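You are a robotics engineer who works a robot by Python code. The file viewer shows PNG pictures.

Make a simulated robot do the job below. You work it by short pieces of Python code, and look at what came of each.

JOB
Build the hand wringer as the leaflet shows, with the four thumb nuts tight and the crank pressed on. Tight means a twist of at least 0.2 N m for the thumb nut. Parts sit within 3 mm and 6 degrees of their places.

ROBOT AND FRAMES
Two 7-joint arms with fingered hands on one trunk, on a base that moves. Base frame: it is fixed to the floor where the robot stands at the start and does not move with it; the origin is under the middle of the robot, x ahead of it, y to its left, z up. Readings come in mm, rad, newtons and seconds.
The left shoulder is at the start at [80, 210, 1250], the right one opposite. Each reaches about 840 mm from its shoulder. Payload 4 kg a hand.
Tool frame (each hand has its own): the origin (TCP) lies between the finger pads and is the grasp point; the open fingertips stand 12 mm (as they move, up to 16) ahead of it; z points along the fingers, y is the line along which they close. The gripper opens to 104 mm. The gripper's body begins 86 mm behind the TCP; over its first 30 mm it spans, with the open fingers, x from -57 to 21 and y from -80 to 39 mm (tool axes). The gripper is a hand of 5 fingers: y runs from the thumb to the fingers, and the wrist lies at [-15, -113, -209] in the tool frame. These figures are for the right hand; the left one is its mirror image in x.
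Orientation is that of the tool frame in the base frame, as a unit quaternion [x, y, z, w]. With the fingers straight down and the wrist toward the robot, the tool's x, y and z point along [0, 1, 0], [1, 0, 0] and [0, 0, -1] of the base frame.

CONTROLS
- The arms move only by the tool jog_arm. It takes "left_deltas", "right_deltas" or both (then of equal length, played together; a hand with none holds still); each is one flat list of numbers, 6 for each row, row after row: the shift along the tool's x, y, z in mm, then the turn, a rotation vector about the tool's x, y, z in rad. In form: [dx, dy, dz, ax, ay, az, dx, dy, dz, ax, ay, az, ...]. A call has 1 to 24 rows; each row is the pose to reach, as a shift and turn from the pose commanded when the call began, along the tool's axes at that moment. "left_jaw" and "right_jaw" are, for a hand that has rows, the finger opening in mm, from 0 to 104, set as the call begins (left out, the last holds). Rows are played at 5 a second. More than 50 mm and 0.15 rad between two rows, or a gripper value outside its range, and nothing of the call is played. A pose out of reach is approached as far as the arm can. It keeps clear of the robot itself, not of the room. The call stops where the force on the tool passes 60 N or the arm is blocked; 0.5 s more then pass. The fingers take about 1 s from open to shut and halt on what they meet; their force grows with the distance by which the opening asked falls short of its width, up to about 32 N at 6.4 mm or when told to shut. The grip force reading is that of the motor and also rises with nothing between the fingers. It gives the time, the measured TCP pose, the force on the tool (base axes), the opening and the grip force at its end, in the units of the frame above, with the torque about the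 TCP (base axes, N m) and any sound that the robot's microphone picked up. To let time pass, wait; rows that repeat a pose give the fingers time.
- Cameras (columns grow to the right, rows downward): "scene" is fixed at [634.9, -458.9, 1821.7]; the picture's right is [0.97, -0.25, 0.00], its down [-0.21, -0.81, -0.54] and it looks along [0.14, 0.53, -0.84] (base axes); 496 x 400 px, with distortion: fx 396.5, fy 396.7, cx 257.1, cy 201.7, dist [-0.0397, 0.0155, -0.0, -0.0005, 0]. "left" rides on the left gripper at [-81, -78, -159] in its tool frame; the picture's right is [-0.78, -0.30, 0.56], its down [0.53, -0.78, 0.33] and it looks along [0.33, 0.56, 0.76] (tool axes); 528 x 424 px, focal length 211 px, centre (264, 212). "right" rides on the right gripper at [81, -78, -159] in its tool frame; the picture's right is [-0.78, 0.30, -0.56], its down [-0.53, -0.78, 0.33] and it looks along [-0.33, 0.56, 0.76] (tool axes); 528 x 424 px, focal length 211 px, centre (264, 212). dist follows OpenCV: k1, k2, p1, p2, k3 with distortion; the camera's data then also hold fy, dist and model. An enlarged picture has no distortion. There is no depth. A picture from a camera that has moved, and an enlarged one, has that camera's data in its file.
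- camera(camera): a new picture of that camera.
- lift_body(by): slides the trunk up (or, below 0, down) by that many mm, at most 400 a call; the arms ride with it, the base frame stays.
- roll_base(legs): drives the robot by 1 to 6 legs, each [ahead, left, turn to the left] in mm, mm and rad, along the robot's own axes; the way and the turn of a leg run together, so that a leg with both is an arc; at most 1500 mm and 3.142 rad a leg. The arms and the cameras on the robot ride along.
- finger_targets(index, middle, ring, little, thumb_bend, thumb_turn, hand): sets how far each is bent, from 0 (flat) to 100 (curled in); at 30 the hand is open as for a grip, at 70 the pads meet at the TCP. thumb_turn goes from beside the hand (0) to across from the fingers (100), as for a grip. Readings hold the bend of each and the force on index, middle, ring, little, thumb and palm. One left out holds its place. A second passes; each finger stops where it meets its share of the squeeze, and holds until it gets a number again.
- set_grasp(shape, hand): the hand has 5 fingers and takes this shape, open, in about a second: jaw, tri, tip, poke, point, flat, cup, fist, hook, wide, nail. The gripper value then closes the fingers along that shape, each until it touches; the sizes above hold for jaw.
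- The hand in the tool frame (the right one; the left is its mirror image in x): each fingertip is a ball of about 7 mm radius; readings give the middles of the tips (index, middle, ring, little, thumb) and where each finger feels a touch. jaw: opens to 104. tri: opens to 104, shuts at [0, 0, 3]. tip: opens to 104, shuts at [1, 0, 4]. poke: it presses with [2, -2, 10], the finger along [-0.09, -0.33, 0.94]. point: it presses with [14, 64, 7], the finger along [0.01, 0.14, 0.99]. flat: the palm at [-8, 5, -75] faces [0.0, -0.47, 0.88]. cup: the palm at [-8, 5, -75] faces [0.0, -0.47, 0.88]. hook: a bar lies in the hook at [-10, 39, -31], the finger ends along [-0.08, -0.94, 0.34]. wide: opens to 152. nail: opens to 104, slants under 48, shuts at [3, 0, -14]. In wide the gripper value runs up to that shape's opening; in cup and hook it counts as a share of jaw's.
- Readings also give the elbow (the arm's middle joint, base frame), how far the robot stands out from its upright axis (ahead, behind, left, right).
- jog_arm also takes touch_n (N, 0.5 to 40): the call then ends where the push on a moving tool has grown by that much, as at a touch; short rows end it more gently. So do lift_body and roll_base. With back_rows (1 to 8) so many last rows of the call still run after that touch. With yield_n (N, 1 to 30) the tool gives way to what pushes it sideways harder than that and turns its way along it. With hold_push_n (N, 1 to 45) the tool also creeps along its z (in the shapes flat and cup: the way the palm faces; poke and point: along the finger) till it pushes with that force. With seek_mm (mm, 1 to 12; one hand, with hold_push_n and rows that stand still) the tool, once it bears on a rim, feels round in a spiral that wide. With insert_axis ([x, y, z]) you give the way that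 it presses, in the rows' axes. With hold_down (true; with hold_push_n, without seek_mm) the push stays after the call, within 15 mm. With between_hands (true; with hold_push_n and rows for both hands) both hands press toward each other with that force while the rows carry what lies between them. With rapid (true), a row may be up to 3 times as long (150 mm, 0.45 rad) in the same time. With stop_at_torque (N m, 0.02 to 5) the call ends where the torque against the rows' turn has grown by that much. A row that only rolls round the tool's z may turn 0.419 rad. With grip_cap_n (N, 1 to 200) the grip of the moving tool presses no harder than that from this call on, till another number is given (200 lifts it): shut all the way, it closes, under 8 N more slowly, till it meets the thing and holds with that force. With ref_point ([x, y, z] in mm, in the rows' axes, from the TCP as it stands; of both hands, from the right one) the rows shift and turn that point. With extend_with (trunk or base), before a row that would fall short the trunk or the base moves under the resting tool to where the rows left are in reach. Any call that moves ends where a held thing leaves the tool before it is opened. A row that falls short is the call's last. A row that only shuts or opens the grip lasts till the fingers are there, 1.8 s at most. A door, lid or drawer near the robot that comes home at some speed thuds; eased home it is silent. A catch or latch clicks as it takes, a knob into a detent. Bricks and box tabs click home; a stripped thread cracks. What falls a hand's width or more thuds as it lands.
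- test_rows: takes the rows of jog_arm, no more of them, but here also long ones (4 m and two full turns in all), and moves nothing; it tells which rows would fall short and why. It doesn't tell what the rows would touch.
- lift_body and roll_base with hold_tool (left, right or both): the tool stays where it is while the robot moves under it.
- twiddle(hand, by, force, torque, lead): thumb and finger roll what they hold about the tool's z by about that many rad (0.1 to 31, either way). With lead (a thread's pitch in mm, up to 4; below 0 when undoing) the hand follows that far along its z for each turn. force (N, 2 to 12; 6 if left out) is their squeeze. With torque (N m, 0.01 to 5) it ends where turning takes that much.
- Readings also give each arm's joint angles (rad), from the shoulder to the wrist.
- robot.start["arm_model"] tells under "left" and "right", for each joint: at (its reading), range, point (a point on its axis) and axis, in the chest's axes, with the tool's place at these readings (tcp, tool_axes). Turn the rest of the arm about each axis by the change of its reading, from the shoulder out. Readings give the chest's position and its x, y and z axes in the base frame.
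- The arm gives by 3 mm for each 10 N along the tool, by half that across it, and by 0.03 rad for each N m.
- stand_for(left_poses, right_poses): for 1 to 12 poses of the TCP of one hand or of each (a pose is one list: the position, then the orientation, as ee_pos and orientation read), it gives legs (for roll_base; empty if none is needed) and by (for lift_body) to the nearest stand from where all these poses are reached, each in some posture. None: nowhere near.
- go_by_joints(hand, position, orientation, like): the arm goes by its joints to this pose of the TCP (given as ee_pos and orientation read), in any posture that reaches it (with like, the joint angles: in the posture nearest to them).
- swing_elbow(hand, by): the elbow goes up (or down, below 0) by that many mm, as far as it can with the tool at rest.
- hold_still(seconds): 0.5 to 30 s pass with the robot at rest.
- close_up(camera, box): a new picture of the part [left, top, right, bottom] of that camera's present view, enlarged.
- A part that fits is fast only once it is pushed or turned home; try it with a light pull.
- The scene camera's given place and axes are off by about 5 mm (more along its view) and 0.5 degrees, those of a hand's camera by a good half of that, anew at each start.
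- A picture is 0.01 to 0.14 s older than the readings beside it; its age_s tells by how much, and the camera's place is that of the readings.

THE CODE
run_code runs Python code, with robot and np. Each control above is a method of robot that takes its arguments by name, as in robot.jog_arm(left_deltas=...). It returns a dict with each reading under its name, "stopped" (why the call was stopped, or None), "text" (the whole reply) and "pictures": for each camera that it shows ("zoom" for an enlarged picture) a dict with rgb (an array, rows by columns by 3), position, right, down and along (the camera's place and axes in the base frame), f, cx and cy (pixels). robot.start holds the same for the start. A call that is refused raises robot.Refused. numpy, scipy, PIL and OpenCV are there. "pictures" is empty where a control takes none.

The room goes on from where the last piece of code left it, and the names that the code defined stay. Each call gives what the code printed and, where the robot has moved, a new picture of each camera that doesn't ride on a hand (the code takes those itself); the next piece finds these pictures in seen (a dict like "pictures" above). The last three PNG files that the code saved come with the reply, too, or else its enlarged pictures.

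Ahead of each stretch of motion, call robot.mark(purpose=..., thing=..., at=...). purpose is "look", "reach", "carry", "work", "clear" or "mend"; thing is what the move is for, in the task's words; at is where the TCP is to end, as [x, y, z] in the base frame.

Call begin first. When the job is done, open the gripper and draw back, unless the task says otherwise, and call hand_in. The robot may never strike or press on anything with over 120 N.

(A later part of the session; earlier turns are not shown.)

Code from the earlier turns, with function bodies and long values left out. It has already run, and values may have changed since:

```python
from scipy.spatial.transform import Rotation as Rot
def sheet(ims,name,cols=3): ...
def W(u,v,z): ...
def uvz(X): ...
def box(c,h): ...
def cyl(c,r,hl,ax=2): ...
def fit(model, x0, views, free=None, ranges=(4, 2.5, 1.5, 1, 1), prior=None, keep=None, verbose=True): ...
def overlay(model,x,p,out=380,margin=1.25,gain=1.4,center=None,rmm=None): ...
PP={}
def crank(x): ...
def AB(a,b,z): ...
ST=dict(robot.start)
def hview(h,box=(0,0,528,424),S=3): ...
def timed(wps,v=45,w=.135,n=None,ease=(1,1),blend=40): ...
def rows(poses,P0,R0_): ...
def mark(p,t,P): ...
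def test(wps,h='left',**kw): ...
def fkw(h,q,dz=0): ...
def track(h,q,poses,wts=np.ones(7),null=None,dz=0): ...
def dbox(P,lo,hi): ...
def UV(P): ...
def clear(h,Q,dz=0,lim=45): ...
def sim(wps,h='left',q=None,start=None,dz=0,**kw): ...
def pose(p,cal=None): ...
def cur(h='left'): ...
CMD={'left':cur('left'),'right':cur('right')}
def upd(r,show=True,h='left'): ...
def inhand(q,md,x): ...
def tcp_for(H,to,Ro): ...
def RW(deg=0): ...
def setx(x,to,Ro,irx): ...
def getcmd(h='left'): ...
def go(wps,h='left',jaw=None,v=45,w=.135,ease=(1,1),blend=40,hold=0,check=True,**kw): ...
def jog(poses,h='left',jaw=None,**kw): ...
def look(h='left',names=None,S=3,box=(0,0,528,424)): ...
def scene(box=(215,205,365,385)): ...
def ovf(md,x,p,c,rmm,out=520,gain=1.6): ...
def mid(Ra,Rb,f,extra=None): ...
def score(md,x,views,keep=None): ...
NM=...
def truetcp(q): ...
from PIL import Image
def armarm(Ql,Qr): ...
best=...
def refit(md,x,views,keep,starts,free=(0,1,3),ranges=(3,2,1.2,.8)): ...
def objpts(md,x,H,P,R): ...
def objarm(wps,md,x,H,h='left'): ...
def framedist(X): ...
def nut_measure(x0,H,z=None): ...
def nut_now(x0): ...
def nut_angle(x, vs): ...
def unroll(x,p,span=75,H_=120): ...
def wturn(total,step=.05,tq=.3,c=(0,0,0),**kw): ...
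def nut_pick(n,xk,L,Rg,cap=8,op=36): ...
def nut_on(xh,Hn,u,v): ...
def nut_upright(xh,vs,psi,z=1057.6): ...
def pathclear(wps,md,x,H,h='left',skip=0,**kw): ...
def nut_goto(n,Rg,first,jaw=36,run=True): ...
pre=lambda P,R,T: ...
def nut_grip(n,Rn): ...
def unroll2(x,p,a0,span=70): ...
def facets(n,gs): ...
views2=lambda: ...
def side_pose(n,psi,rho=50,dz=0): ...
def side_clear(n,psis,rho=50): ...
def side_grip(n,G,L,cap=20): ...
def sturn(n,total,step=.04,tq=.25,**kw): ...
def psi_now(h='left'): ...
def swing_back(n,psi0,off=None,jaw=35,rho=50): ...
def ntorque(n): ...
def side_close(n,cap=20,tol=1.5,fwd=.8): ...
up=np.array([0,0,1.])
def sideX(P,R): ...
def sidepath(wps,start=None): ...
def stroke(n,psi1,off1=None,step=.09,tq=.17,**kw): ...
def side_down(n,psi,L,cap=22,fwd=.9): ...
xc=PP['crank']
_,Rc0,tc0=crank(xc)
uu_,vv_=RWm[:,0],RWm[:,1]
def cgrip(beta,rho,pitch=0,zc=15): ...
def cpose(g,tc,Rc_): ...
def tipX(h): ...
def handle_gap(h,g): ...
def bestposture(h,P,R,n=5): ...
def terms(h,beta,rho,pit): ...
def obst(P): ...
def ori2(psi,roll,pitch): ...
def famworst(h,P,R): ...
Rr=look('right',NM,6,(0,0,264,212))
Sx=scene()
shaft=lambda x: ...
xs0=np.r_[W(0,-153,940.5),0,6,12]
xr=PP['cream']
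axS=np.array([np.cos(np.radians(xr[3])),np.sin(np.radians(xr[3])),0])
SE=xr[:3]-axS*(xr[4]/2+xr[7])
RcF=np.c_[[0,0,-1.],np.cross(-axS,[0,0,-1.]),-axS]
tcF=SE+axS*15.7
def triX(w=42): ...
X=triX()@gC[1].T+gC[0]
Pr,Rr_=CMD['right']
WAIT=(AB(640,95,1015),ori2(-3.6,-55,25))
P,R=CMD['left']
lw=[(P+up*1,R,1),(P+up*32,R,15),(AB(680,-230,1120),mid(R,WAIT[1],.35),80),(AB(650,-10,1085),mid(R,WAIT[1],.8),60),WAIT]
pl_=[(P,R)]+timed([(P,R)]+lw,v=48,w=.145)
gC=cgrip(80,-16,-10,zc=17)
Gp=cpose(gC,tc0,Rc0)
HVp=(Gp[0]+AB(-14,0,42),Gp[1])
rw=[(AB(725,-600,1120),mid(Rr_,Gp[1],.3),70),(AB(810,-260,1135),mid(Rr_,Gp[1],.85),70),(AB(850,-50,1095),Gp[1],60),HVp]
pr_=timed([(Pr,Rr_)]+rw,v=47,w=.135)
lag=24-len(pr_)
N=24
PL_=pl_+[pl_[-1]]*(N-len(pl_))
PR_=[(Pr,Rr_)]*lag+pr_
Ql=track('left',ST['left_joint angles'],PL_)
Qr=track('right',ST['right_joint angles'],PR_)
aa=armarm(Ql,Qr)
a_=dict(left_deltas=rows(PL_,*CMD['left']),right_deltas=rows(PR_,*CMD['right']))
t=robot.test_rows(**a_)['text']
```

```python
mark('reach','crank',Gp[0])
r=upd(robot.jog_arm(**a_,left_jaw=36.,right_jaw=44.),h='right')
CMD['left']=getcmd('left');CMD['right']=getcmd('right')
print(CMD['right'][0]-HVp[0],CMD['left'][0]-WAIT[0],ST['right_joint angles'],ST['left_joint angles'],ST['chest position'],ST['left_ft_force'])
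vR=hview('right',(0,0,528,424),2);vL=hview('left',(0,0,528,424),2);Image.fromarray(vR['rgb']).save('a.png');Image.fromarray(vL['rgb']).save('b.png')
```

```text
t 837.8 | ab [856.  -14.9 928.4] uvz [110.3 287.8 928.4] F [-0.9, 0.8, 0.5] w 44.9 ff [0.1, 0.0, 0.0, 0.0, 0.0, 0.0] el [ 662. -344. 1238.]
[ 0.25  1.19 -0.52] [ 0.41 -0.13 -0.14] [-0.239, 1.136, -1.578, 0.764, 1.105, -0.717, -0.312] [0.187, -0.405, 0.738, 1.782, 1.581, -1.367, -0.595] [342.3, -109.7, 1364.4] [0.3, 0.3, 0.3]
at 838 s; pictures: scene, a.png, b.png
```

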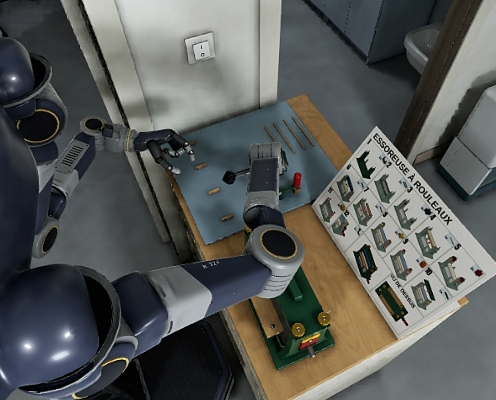

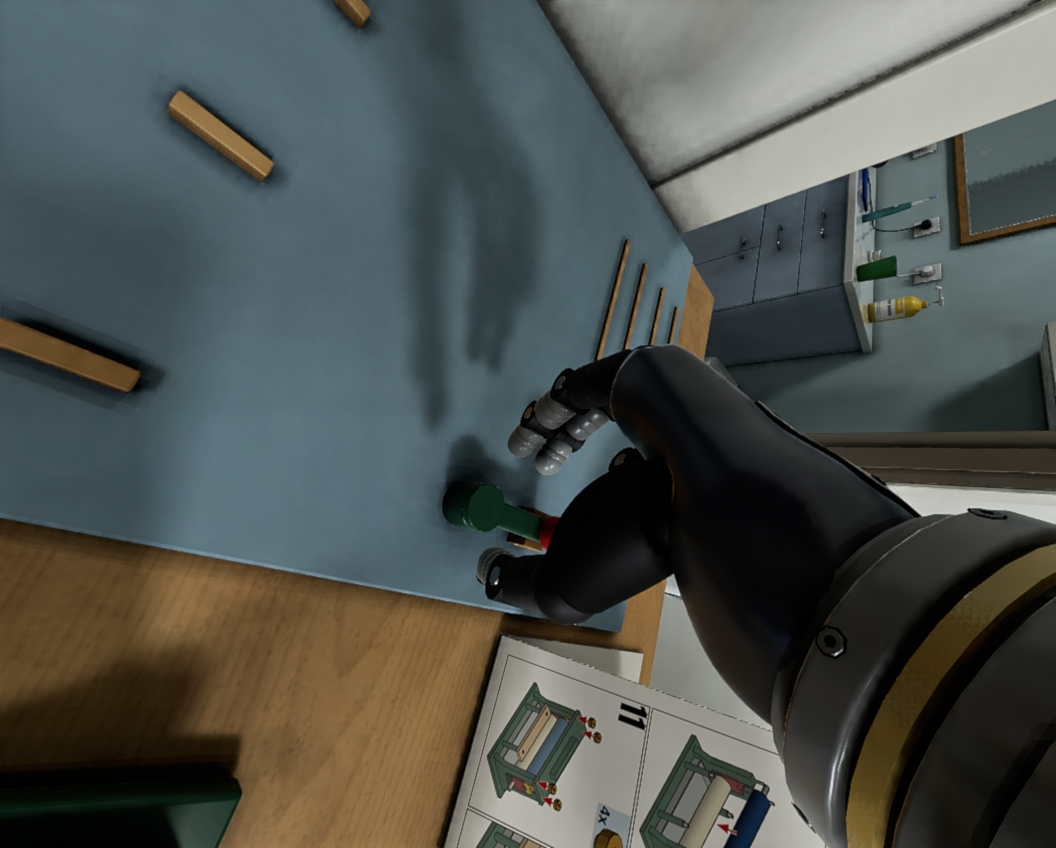

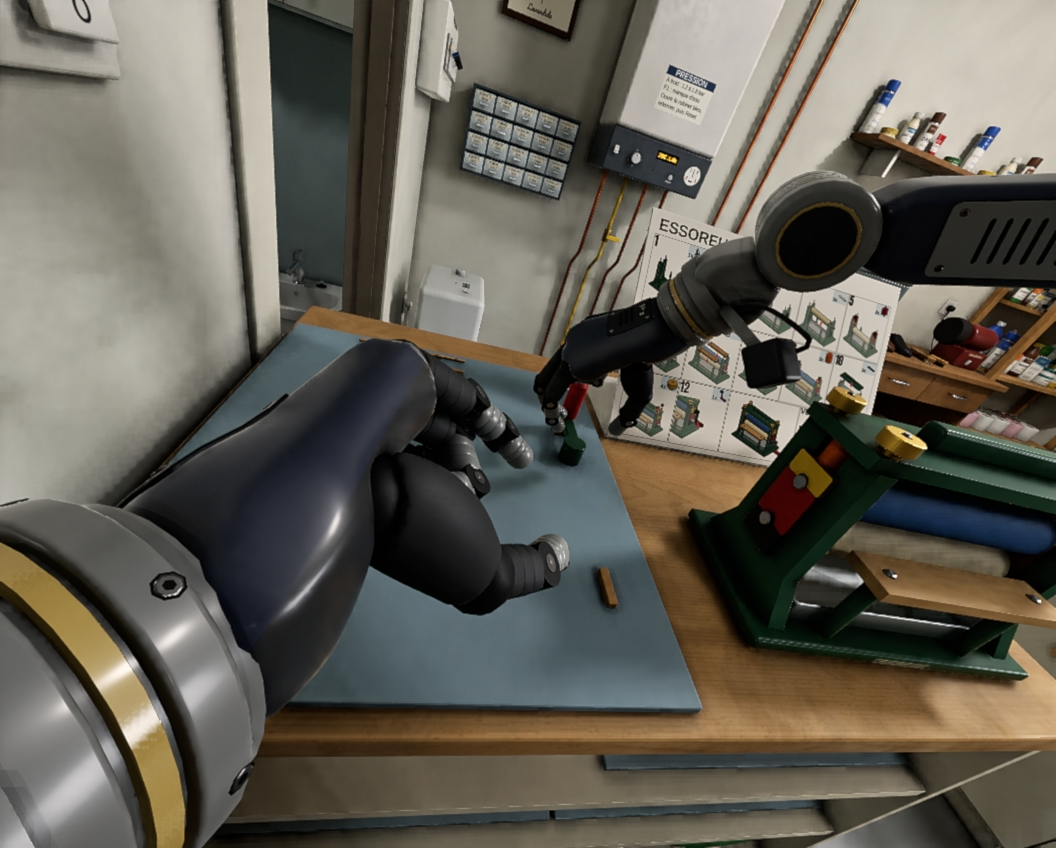

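```python
Rr=look('right',['crank','frame'],4);L=look('left',NM+['crank'],4)
Pt,Rt=truetcp(Rr);tipsR=np.array(ST['right_fingertips'])@Rt.T+Pt
def dots(p,c,rmm,X,out=600,gain=1.4):
    return overlay(lambda _:([cyl(tuple(x_),.8,.8) for x_ in X],np.eye(3),np.zeros(3)),None,p,out,gain=gain,center=c,rmm=rmm)
c=tc0+[10,0,35]
sheet([overlay(crank,xc,Rr,600,1.5,center=c,rmm=60),overlay(crank,xc,L,600,1.5,center=c,rmm=60),dots(Rr,c,70,tipsR),dots(L,c,70,tipsR)],'a.png',2)
print((tipsR-tc0)@Rc0)
```

```text
  locate right n 195 inl 0.52   true-meas [ 3.51 -2.15  0.76] [-2.9 -0.1  1. ]
  locate left n 1711 inl 0.31   true-meas [ 1.82 -0.67  0.77] [ 0.9 -4.3  2.7]
[[-12.29  29.04  50.06]
 [  5.01  26.36  54.69]
 [ -0.67   2.57 121.41]
 [  7.8   -0.51 131.85]
 [-17.15 -28.66  64.06]]
at 838 s; pictures: a.png
```

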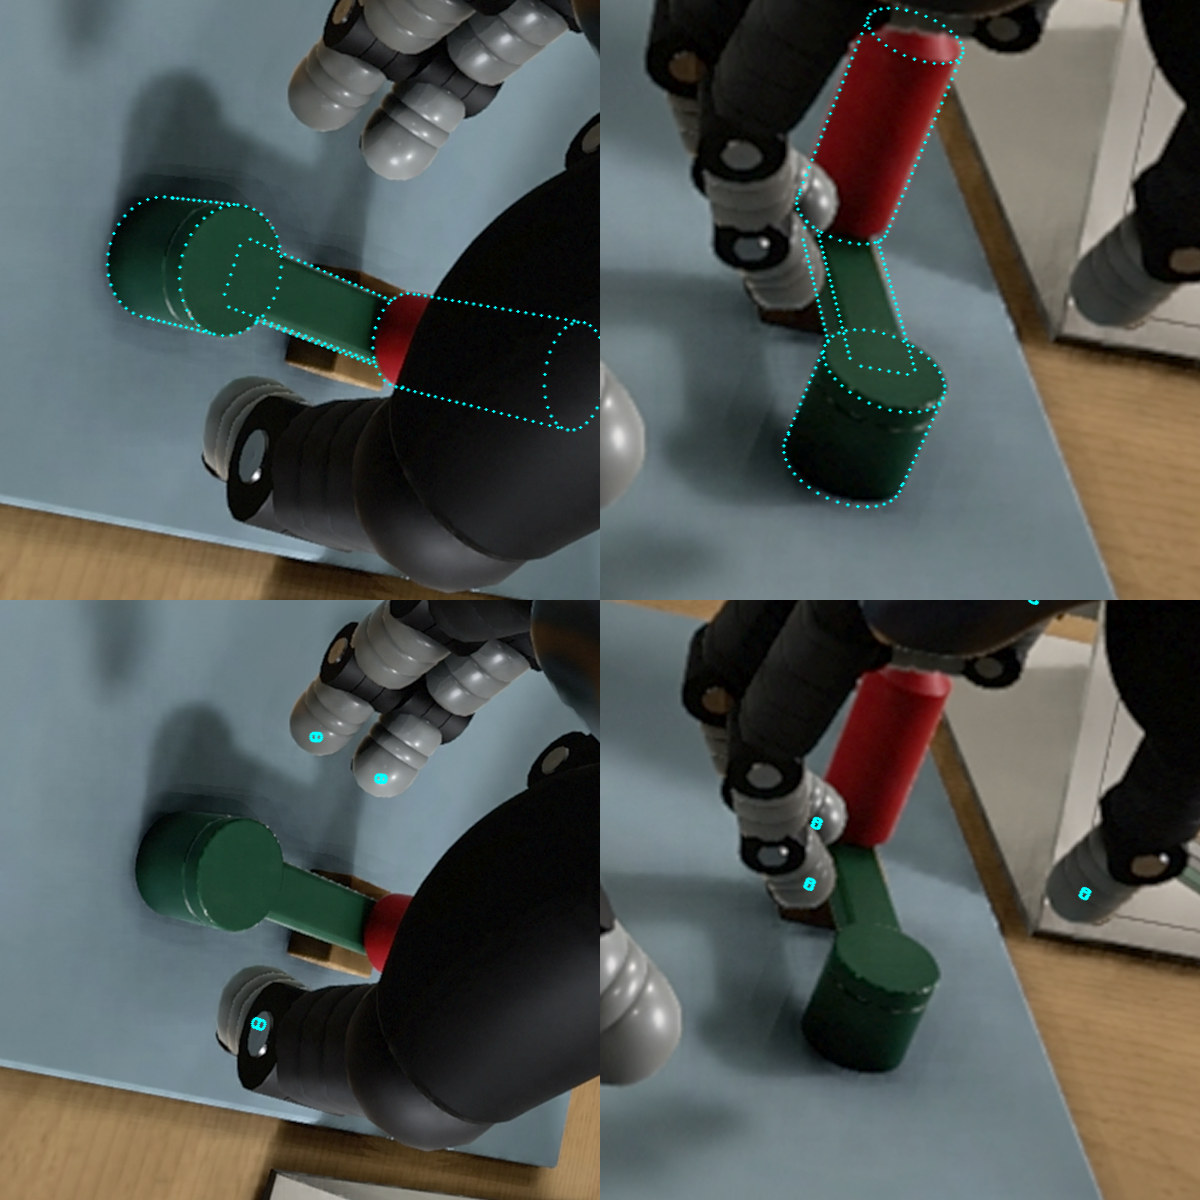

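```python
def correctedR(q,Pdes,f=.8): return Pdes-f*(truetcp(q)[0]-CMD['right'][0])
Pg=correctedR(Rr,Gp[0],.85);print(Pg-Gp[0])
wps=[(Pg+AB(-2,0,18),Gp[1],8),(Pg+[0,0,.5],Gp[1])]
Q=sim(wps,h='right')
mark('reach','crank',Gp[0])
r=go(wps,h='right',v=8,check=True,touch_n=3)
Rr=look('right',['crank','frame'],4);L=look('left',NM+['crank'],4)
Pt,Rt=truetcp(Rr);tipsR=np.array(ST['right_fingertips'])@Rt.T+Pt;print((tipsR-tc0)@Rc0,'tcp err',(Pt-Gp[0])@Rc0,ST['right_joint angles'],ST['chest position'])
c=tc0+[10,0,30]
sheet([dots(Rr,c,60,tipsR),dots(L,c,80,tipsR)],'a.png',2);Image.fromarray(hview('left',(200,60,528,300),3)['rgb']).save('b.png')
```

```text
[-2.31  0.11  0.79]
  right clear: {'fore/frame': (34, 2)} mg 0.53(j4,row 2) end 0.53 el [ 651. -320. 1218.]
  right clear: {'fore/frame': (34, 7)} mg 0.53(j4,row 7) end 0.53 el [ 651. -320. 1218.]
t 840.0 | ab [866.6 -17.3 889.4] uvz [121.1 286.1 889.4] F [0.1, 0.7, 0.3] w 44.9 ff [0.0, 0.0, 0.0, 0.1, 0.0, 0.0] el [ 645. -318. 1224.]
   meas-cmd [-1.06  0.06 -0.5 ] mrad [-1.4  1.   1.2]
  locate right n 135 inl 0.54   true-meas [ 3.65 -1.04  0.48] [-1.4 -2.7  0.7]
  locate left n 1670 inl 0.33   true-meas [ 1.7  -0.69  0.77] [ 1.  -3.6 -0.9]
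[[ -2.23  27.8   10.56]
 [ 15.07  25.14  15.23]
 [  9.25   1.29  81.91]
 [ 17.69  -1.79  92.38]
 [ -7.03 -29.93  24.49]] tcp err [ 0.14 -0.91  1.27] [-0.33, 1.073, -1.518, 0.555, 1.178, -0.627, -0.475] [342.3, -109.4, 1364.4]
at 840 s; pictures: scene, a.png, b.png
```

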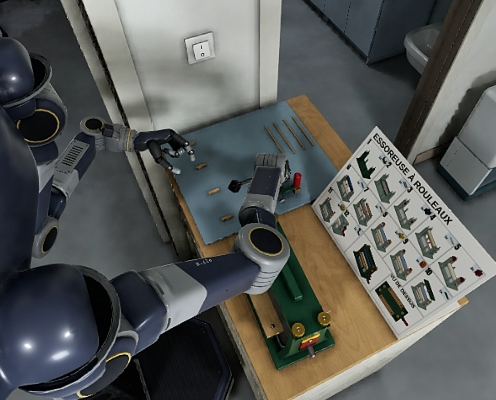

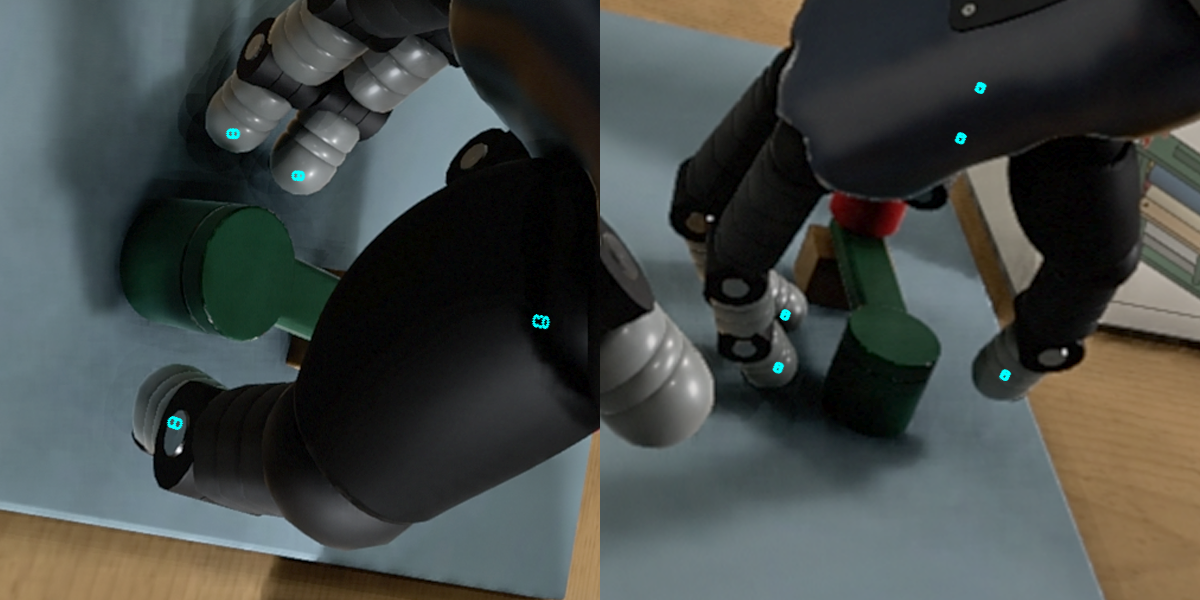

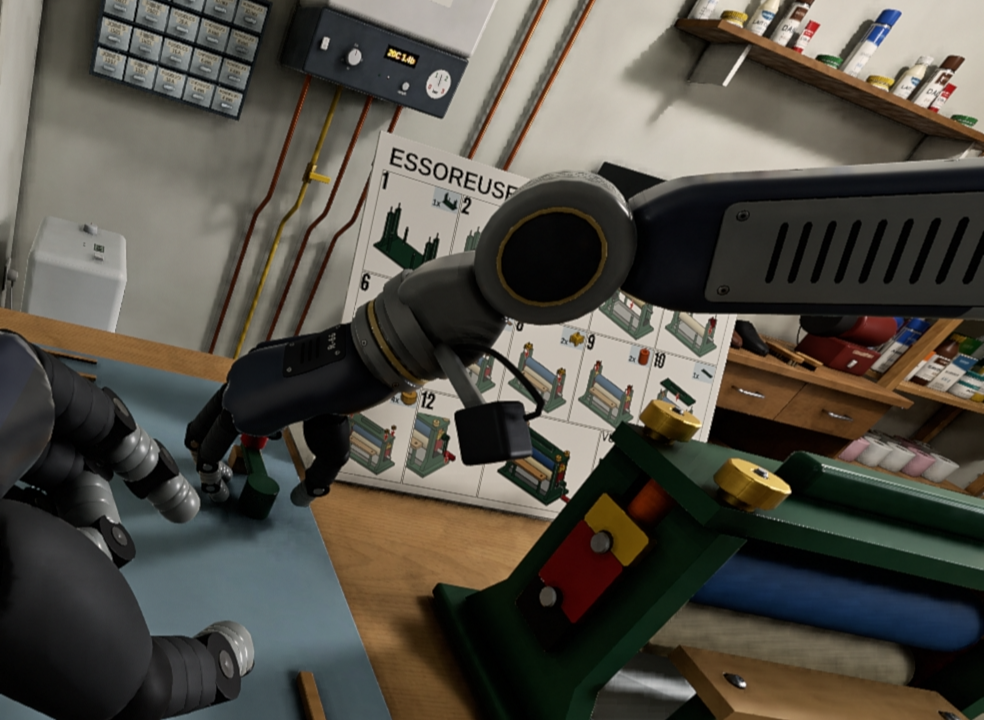

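```python
P,R=CMD['right'];P2=P+Rc0@[0,.6,-2.2]
r=jog([(P2,R)],h='right',jaw=36,touch_n=3)
P,R=CMD['right'];r=jog([(P,R),(P,R)],h='right',jaw=0,grip_cap_n=18)
print(ST['right_fingertips'],ST['right_touch'],ST['right_wrist_torque'])
Rr=look('right',['frame','crank'],4);L=look('left',NM,4);Sx=scene((230,140,330,230))
x1=refit(crank,xc,[Rr,L,Sx],None,[{}],free=(0,1,2,3,11,12),ranges=(2,1.5,1,.8));print(np.round(x1-xc,2))
sheet([overlay(crank,x1,p,500,1.5,center=tc0+[20,0,30],rmm=60) for p in (Rr,L,Sx)],'a.png')
```

```text
t 840.7 | ab [867.1 -16.  888.4] uvz [121.5 287.4 888.4] F [-0.3, 0.3, 0.1] w 38.5 ff [0.0, 0.0, 0.1, 0.0, 0.1, 0.0] el [ 645. -320. 1222.]
t 842.4 | ab [867.  -16.2 888.3] uvz [121.5 287.2 888.3] F [0.0, -0.3, -0.1] w 18.6 ff [5.0, 6.4, 0.0, 0.1, 11.6, 0.0] el [ 645. -320. 1222.]
[[9.5, 14.6, 4.2], [-9.7, 16.8, 3.8], [-25.7, -6.9, -62.6], [-35.6, -8.5, -67.4], [0.4, -17.1, 2.9]] [[7.0, 11.2, 5.1], [-6.8, 13.4, 2.5], None, None, [-0.7, -12.8, 1.2]] [0.01, 0.02, -0.01]
  locate right n 117 inl 0.39   true-meas [ 3.22 -3.63 -1.99] [-2.9 -0.5  2.6]
  locate left n 1512 inl 0.37   true-meas [ 0.88 -0.1   1.07] [-1.2 -4.6  4.1]
  refit [([0.1, 0.11, 0.37], [858.75, 156.35, 866.61, 13.9, 3.18, -4.94])]
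[ 1.25  1.25 -1.53  3.18  0.    0.    0.    0.    0.    0.    0.    3.12 -3.61]
at 842 s; pictures: scene, a.png
```

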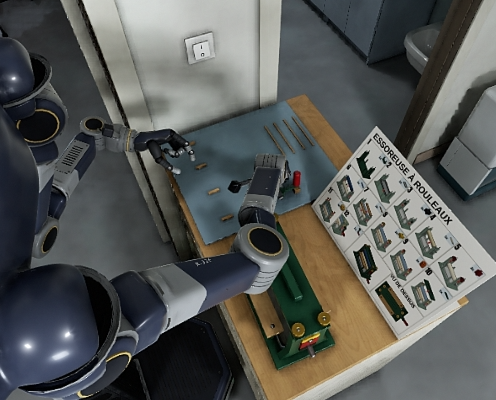

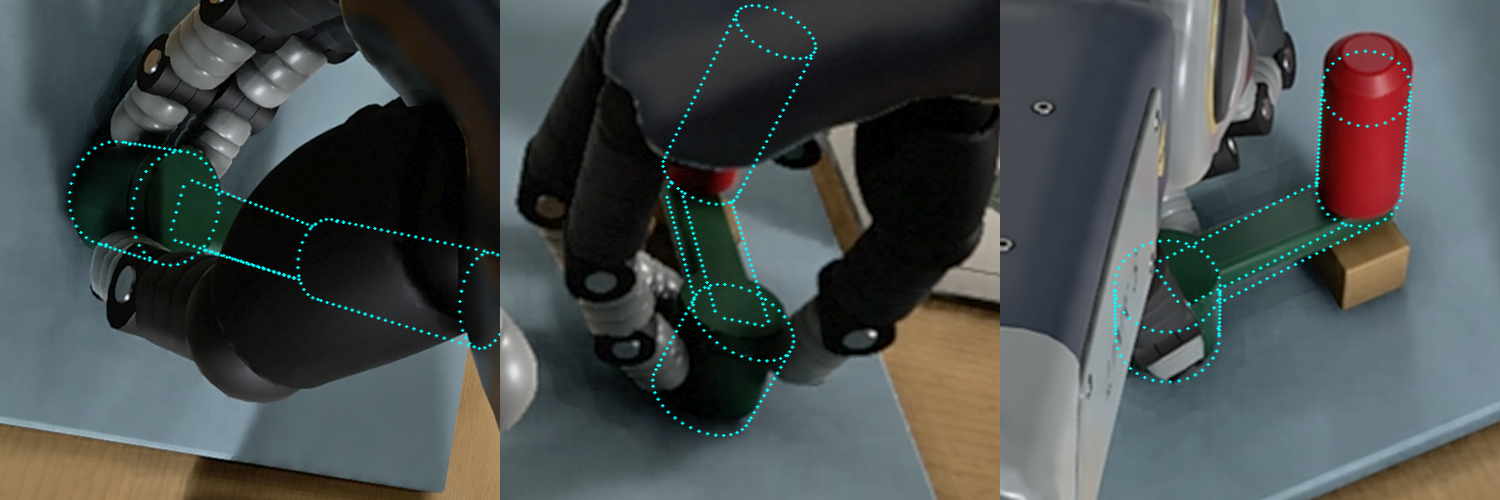

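```python
Rr=look('right',['frame'],6,(0,130,400,424));L=look('left',NM,6,(200,130,528,400))
best=[]
for rx in(-8,0,8):
    for ry in(-12,-6,0):
        y=xc.copy();y[11]+=rx;y[12]+=ry;_,Ro,_=crank(y);y[:3]=tc0+[0,0,16]-Ro@[0,0,16]+[0,0,1.5]
        y=fit(crank,y,[Rr,L,Sx],free=[0,1,2,3,11,12],ranges=(2.5,1.5,1,.7),verbose=False);best.append((score(crank,y,[Rr,L,Sx],None),y))
best.sort(key=lambda o:-o[0].sum())
for s,y in best[:4]: print(np.round(s,2),np.round((y-xc)[[0,1,2,3,11,12]],1))
x1=best[0][1];c=tc0+[18,0,25]
emp=lambda _:([box((0,0,0),(1,1,1))],np.eye(3),c+[0,0,5000])
sheet([overlay(emp,None,p,600,2.2,center=c,rmm=50) for p in (Rr,L,Sx)]+[overlay(crank,x1,p,600,2.2,center=c,rmm=50) for p in (Rr,L,Sx)],'a.png',3)
```

```text
Traceback (most recent call last):
  File "code256", line 1, in <module>
    Rr=look('right',['frame'],6,(0,130,400,424));L=look('left',NM,6,(200,130,528,400))
  File "code38", line 15, in look
    v=hview(h,box,S);q=locate(v,names)
                       ~~~~~~^^^^^^^^^
  File "code55", line 9, in locate
    setp(v);idx,m,nr,w,sc=edge_search(q,X,T,rg)
                          ~~~~~~~~~~~^^^^^^^^^^
  File "code18", line 25, in edge_search
    q=(uv[idx,None]+ss[None,:,None]*nr[idx,None]+o*tg[idx,None]).astype(np.float32);prof=prof+cv2.remap(g,q[...,0],q[...,1],cv2.INTER_LINEAR)/3
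                                                                                              ~~~~~~~~~^^^^^^^^^^^^^^^^^^^^^^^^^^^^^^^^^^^^^^
cv2.error: OpenCV(4.12.0) /io/opencv/modules/imgproc/src/imgwarp.cpp:1703: error: (-215:Assertion failed) !_map1.empty() in function 'remap'
at 842 s; pictures: 7484_zoom.png, 7485_zoom.png, 7486_zoom.png
```

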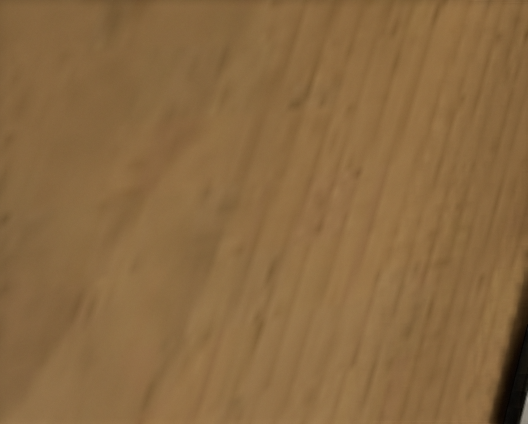

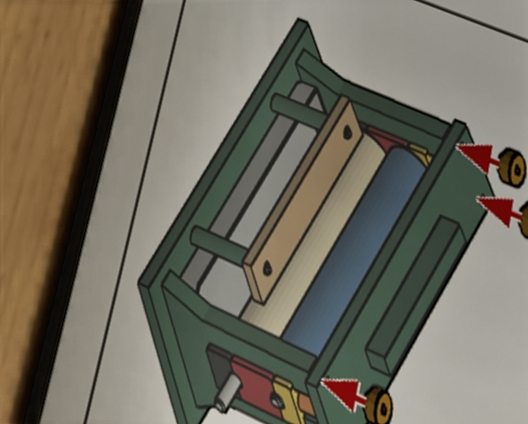

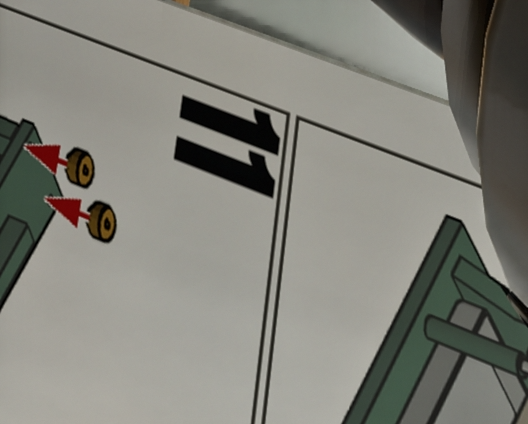

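```python
def shiftview(v,d):
    C0,R0_=pose(v);q=dict(v);q['cam']='none';q['position']=C0;q['right'],q['down'],q['along']=R0_.T;q['raw']=v
    Pt,_=truetcp(q);q['position']=C0+(cur(v['cam'])[0]+d-Pt);return q
Rr=shiftview(hview('right',(160,180,340,340),6),np.array([3.6,-1.3,.5]));L=look('left',NM,6,(200,130,528,400))
def cfit(views,x0,spread=8,pivot=16):
    best=[];_,R0c_,t0_=crank(x0);pv=t0_+R0c_@[0,0,pivot]
    for rx in(-spread,0,spread):
        for ry in(-spread,0,spread):
            y=setx(x0,t0_,R0c_@Rot.from_euler('xy',[rx,ry],degrees=True).as_matrix(),(11,12));y[:3]=pv-crank(y)[1]@[0,0,pivot]
            y=fit(crank,y,views,free=[0,1,2,3,11,12],ranges=(2.5,1.5,1,.7),verbose=False);best.append((score(crank,y,views,None),y))
    best.sort(key=lambda o:-o[0].sum())
    for s,y in best[:4]: print(np.round(s,2),np.round((y-x0)[[0,1,2,3,11,12]],1))
    return best[0][1]
y=xc.copy();y[12]-=5;y[2]+=1;y[0]+=1.5
x1=cfit([Rr,L,Sx],y);print(x1-xc);c=tc0+[18,0,25]
emp=lambda _:([box((0,0,0),(1,1,1))],np.eye(3),c+[0,0,5000])
sheet([overlay(emp,None,p,600,2.2,center=c,rmm=50) for p in (Rr,L,Sx)]+[overlay(crank,x1,p,600,2.2,center=c,rmm=50) for p in (Rr,L,Sx)],'a.png',3)
```

```text
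locate left n 1461 inl 0.43   true-meas [0.82 0.05 1.1 ] [-1.5 -4.   4.3]
[0.13 0.26 0.5 ] [-1.4  1.3 -0.5  1.5 -3.9  6.3]
[0.12 0.16 0.42] [-1.3  1.9  1.   1.1  0.5  3.3]
[0.13 0.19 0.28] [-3.9  2.9 -0.1  1.7  3.7  6.8]
[0.07 0.13 0.38] [ 0.4  3.7  0.6  1.9  9.7 -3.2]
[ 0.13  1.28  0.54  1.49  0.    0.    0.    0.    0.    0.    0.   -3.93  1.34]
at 842 s; pictures: a.png
```

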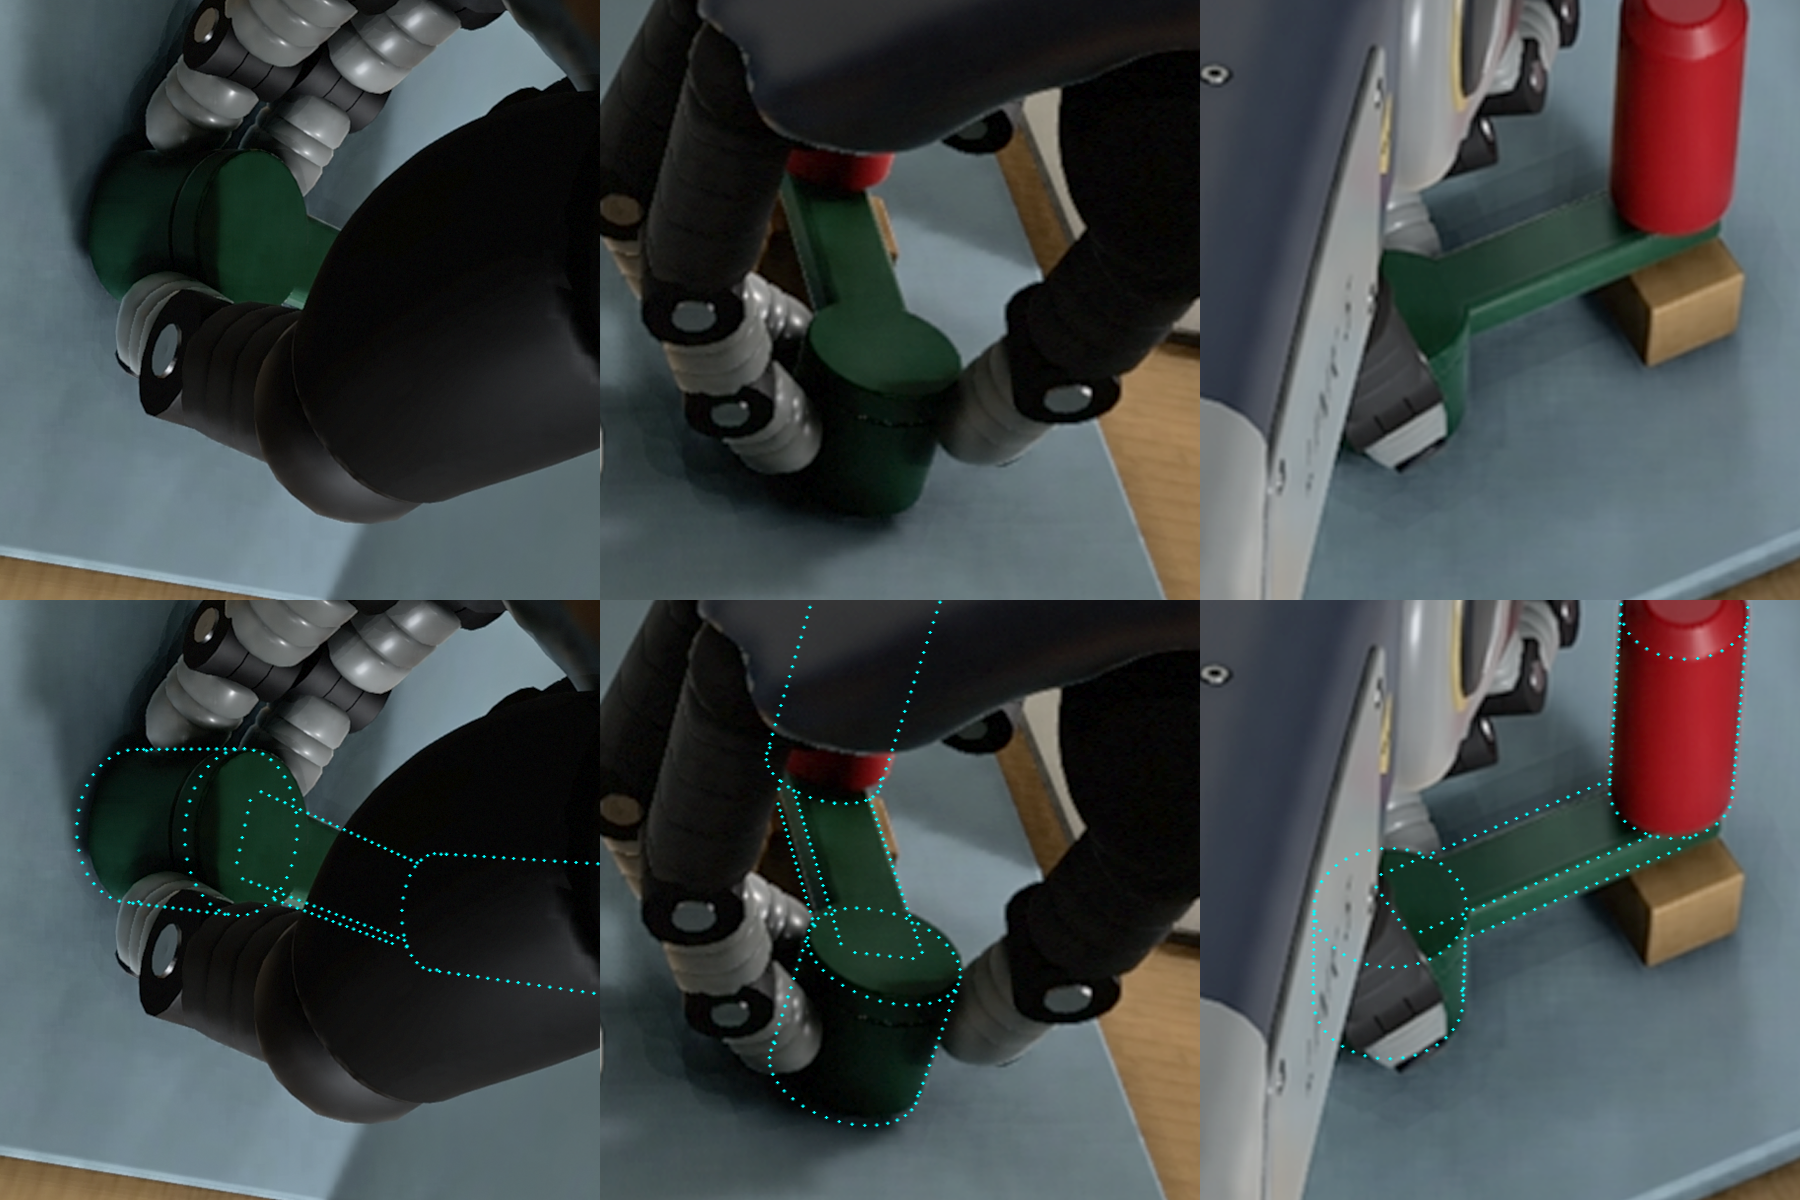

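```python
P,R=CMD['right']
mark('carry','crank',cpose(gC,tcF,RcF)[0])
r=jog([(P,R),(P+[0,0,3],R),(P+[0,0,10],R),(P+[0,0,22],R),(P+[0,0,38],R),(P+[0,0,52],R),(P+[0,0,60],R)],h='right',jaw=0,grip_cap_n=21)
print(ST['right_fingertips'],ST['right_touch'],ST['right_wrist_torque'])
Rr=look('right',['frame'],3);d_=truetcp(Rr)[0]-cur('right')[0]
Rr=shiftview(hview('right',(160,180,340,340),6),np.array([3.0,-1.3,.5]));L=look('left',NM,6,(200,100,528,400));Sx=scene((230,130,330,230))
y=x1.copy();y[2]+=60
x2=cfit([Rr,L,Sx],y,5);print(x2-xc);c=x2[:3]+[18,0,25]
sheet([overlay(emp,None,p,600,2.2,center=c,rmm=50) for p in (Rr,L,Sx)]+[overlay(crank,x2,p,600,2.2,center=c,rmm=50) for p in (Rr,L,Sx)],'a.png',3)
```

```text
t 844.3 | ab [867.4 -17.2 948.1] uvz [121.8 286.3 948.1] F [-1.3, -0.7, -1.4] w 17.4 ff [9.9, 11.4, 0.1, 0.0, 20.2, 0.0] el [ 663. -340. 1248.]
[[9.5, 14.6, 4.2], [-8.8, 17.9, 4.8], [-25.4, -4.7, -65.2], [-37.2, -6.8, -70.9], [1.4, -16.4, 1.1]] [[6.9, 11.1, 5.3], [-7.4, 14.4, 2.5], None, None, [0.1, -10.6, 2.2]] [-0.01, 0.03, 0.01]
  locate right n 23 inl 0.39   true-meas [0.04 1.96 0.28] [-0.3  0.6  6.1]
  locate left n 1465 inl 0.42   true-meas [0.78 0.04 1.13] [ 1.8 -5.4  2.5]
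[0.15 0.22 0.49] [-0.4 -1.1  0.4  0.1 -3.8  3.7]
[0.15 0.23 0.49] [-0.4 -1.2  0.6  0.1 -4.1  3.9]
[0.15 0.22 0.49] [-0.4 -1.1  0.6  0.  -3.8  3.7]
[0.14 0.23 0.49] [-0.4 -1.2  0.5  0.1 -4.1  3.9]
[-0.22  0.22 60.97  1.58  0.    0.    0.    0.    0.    0.    0.   -7.76  5.07]
at 844 s; pictures: scene, a.png
```

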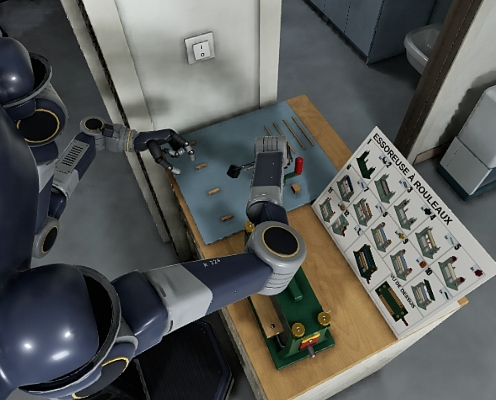

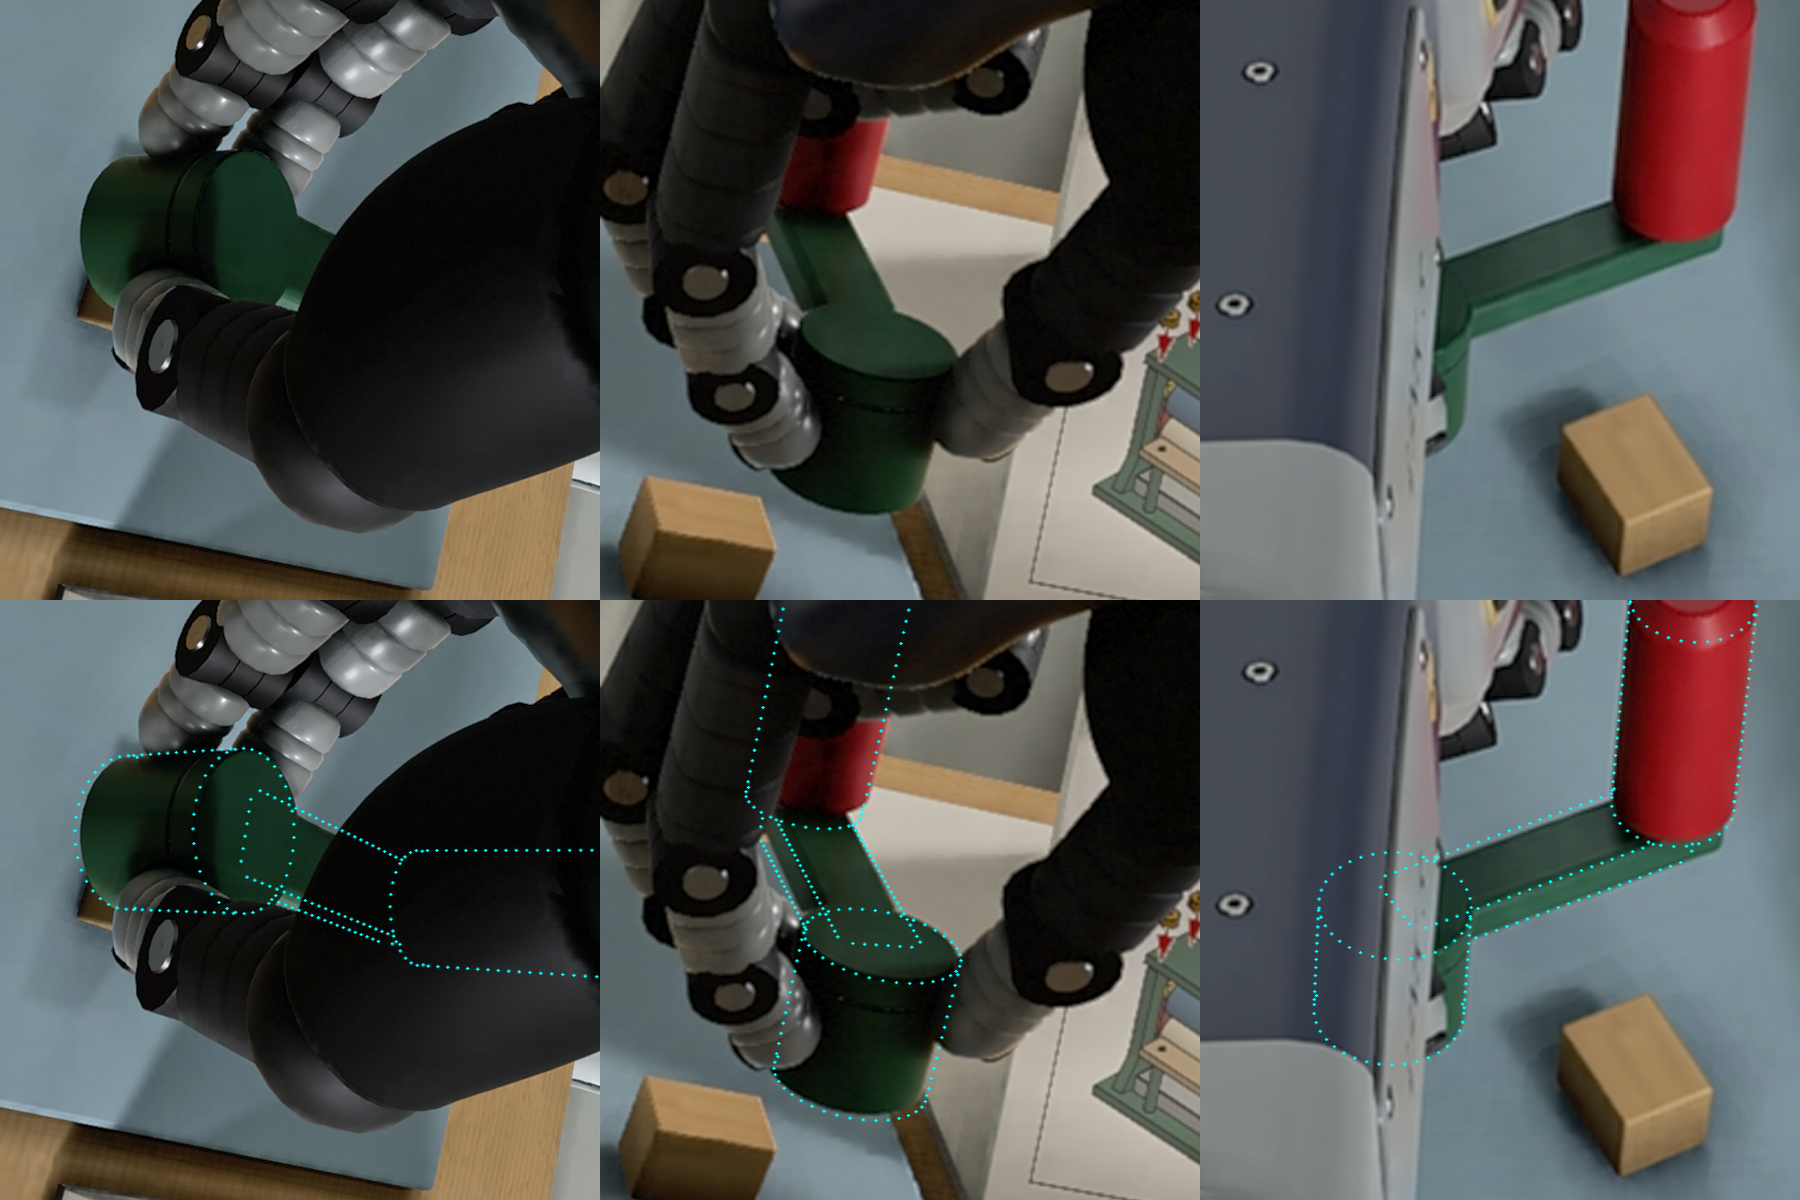

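```python
x3=fit(crank,x2,[Rr,L,Sx],free=[0,1,2,3,5,6,10,11,12],ranges=(1.2,.9,.7,.6));print(score(crank,x3,[Rr,L,Sx],None),np.round(x3-x2,2))
HC=inhand(Rr,crank,x3);print(HC[0],np.round(Rot.from_matrix(HC[1].T@gC[1].T).as_rotvec(degrees=True),1))
TF=tcp_for(HC,SE-axS*14,RcF);print(uvz(TF[0]),RW().T@TF[1])
P,R=CMD['right'];offR=np.array([1.5,-1.2,0])
HVf=(TF[0]-offR,TF[1])
rw=[(AB(848,-40,1100),mid(R,HVf[1],.04),60),(AB(805,-270,1150),mid(R,HVf[1],.35),70),(W(10,-235,1125),mid(R,HVf[1],.75),70),(HVf[0]-axS*35+[0,0,45],HVf[1],30),HVf]
Q=sim(rw,h='right');print(len(Q),np.round(Q[::3],2),np.round(Q[-1],2))
def crankclear(wps,H,x):
    ps=timed([CMD['right']]+wps,v=6,w=.03);out={}
    for j,(P_,R_) in enumerate(ps):
        for nm,X,rad in(('obj',objpts(crank,x,H,P_,R_),0),('hand',triX(20)@R_.T+P_,9)):
            o=obst(X);d={k:o[k].min() for k in('frame','leaflet','wall','table')}
            U=UV(X);d['shaft']=(np.hypot(np.hypot(U[:,0]-1.2,U[:,2]-940.5),np.maximum(-164.2-U[:,1],0))-6).min() if U[:,1].max()<-130 else 999
            d['base']=dbox(U,(-74,-150,0),(74,150,875)).min()
            for k,v in d.items():
                if v-rad<out.get(nm+'/'+k,(1e9,))[0]: out[nm+'/'+k]=(round(float(v-rad)),round(j/len(ps),2))
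    print({k:v for k,v in out.items() if v[0]<60});return min(v[0] for v in out.values())
crankclear(rw,HC,x3);objarm(rw,crank,x3,HC,'right');test(rw,h='right')
```

```text
fit [857.57, 155.42, 929.8, 12.38, 53.5, 12.52, 23.99, 6.86, 13.75, 10.32, 44.52, -7.98, 3.58] med 0.17
[0.17 0.26 0.55] [ 0.29  0.1   0.69  0.08  0.   -0.1  -0.92  0.    0.    0.   -1.37 -0.28 -0.15]
[ 4.4   3.71 17.96] [ 8.  -4.7 -1.9]
[  -1.57 -196.69  943.  ] [[ 0.24  0.97 -0.1 ]
 [ 0.32  0.02  0.95]
 [ 0.92 -0.26 -0.31]]
  right clear: {} mg 0.18(j1,row 20) end 0.18 el [ 356. -547. 1110.]
23 [[-0.2   1.19 -1.55  0.82  1.13 -0.79 -0.32]
 [-0.01  1.36 -1.49  1.16  1.18 -1.02 -0.17]
 [ 0.44  1.31 -1.38  1.52  1.31 -1.09 -0.05]
 [ 0.91  1.18 -1.3   1.68  1.54 -1.18 -0.1 ]
 [ 1.31  1.03 -1.27  1.63  1.75 -1.33 -0.19]
 [ 1.54  0.96 -1.25  1.4   1.9  -1.49 -0.21]
 [ 1.66  0.78 -1.33  1.19  1.89 -1.46 -0.19]
 [ 1.69  0.62 -1.4   1.05  1.84 -1.37 -0.25]] [ 1.68  0.6  -1.41  1.04  1.83 -1.35 -0.27]
{'obj/frame': (36, 0.99), 'obj/table': (8, 0.99), 'obj/shaft': (11, 0.99), 'obj/base': (46, 0.99), 'hand/frame': (38, 0.99), 'hand/table': (42, 0.0), 'hand/shaft': (13, 0.99)}
  obj-arm {'upper': 303, 'elbow': 297, 'fore': 172, 'wrist': 94, 'cam': 156}
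23 rows: every row is in reach
at 844 s; pictures: scene
```

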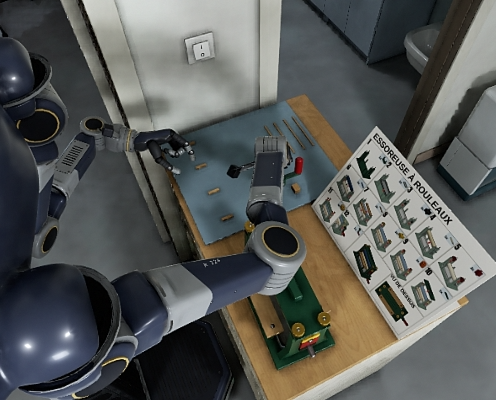

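```python
RBr=ori2(-3.6,-70,17);PBr=W(0,139.5,962)-RBr@[-2,-2,10];print(RW().T@RBr@[.09,-.33,.94])
mark('reach','frame (to steady it for the crank)',PBr)
r=upd(robot.set_grasp(shape='poke',hand='left'));print(ST['left_fingertips'],ST['left_bend'])
CMD['left']=getcmd('left')
Pl0,Rl0=CMD['left'];PRE=(PBr+vv_*22,RBr)
lw=[(PBr+vv_*95-uu_*15+[0,0,22],mid(Rl0,RBr,.75),50),PRE]
pr_=timed([CMD['right']]+rw,v=45,w=.135);pl_=timed([CMD['left']]+lw,v=30);N=len(pr_);print(N,len(pl_))
PL_=[CMD['left']]*(N-len(pl_)-2)+pl_+[pl_[-1]]*2;PR_=pr_
Ql=track('left',ST['left_joint angles'],PL_);Qr=track('right',ST['right_joint angles'],PR_)
cl_=clear('left',Ql,lim=60);cr_=clear('right',Qr,lim=60);aa=armarm(Ql,Qr);print(aa,np.round(Ql[-1],2))
Xh=np.array([[x_,y_,z_] for x_ in(-23,58) for y_ in(-55,41) for z_ in(-129,-20)]+list(ST['left_fingertips']))
print(np.round(UV(Xh@RBr.T+PBr)))
a_=dict(left_deltas=rows(PL_,*CMD['left']),right_deltas=rows(PR_,*CMD['right']))
t=robot.test_rows(**a_)['text'];print([l for l in t.split('\n') if 'fingertips' not in l])
```

```text
[-0.04 -0.9  -0.43]
t 845.9 | ab [ 640.3   94.7 1015.4] uvz [-111.9  383.6 1015.4] F [0.0, 0.3, 0.1] w 0.0 ff [0.0, 0.0, 0.1, 0.0, 0.1, 0.1] el [ 267.   -3. 1096.]
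[[-1.5, 4.6, 3.5], [8.8, -3.5, -42.1], [25.2, -6.1, -51.4], [39.0, -8.8, -55.7], [-11.0, -0.4, -37.5]] [68.0, 90.0, 92.0, 92.0, 100.0, 94.0]
23 11
  left clear: {'wrist/table': (49, 20)} mg 0.64(j6,row 1) end 0.85 el [ 288.   30. 1080.]
  right clear: {} mg 0.18(j1,row 20) end 0.18 el [ 356. -547. 1110.]
[ 95. 112. 121. 130. 147. 172. 201. 234. 268. 301. 307. 307. 308. 308. 309. 310. 310. 310. 299. 279. 259. 244. 238.] [ 0.06 -0.3   0.01  1.56  1.63 -0.71 -0.54]
[[ -91.  243. 1022.]
 [ -59.  145.  986.]
 [   0.  269. 1031.]
 [  32.  171.  996.]
 [ -91.  270.  946.]
 [ -59.  172.  910.]
 [   0.  297.  955.]
 [  32.  199.  920.]
 [   4.  147.  964.]
 [ -17.  190.  969.]
 [ -22.  203.  956.]
 [ -26.  211.  944.]
 [ -12.  180.  986.]]
['every row is in reach']
at 846 s; pictures: scene
```

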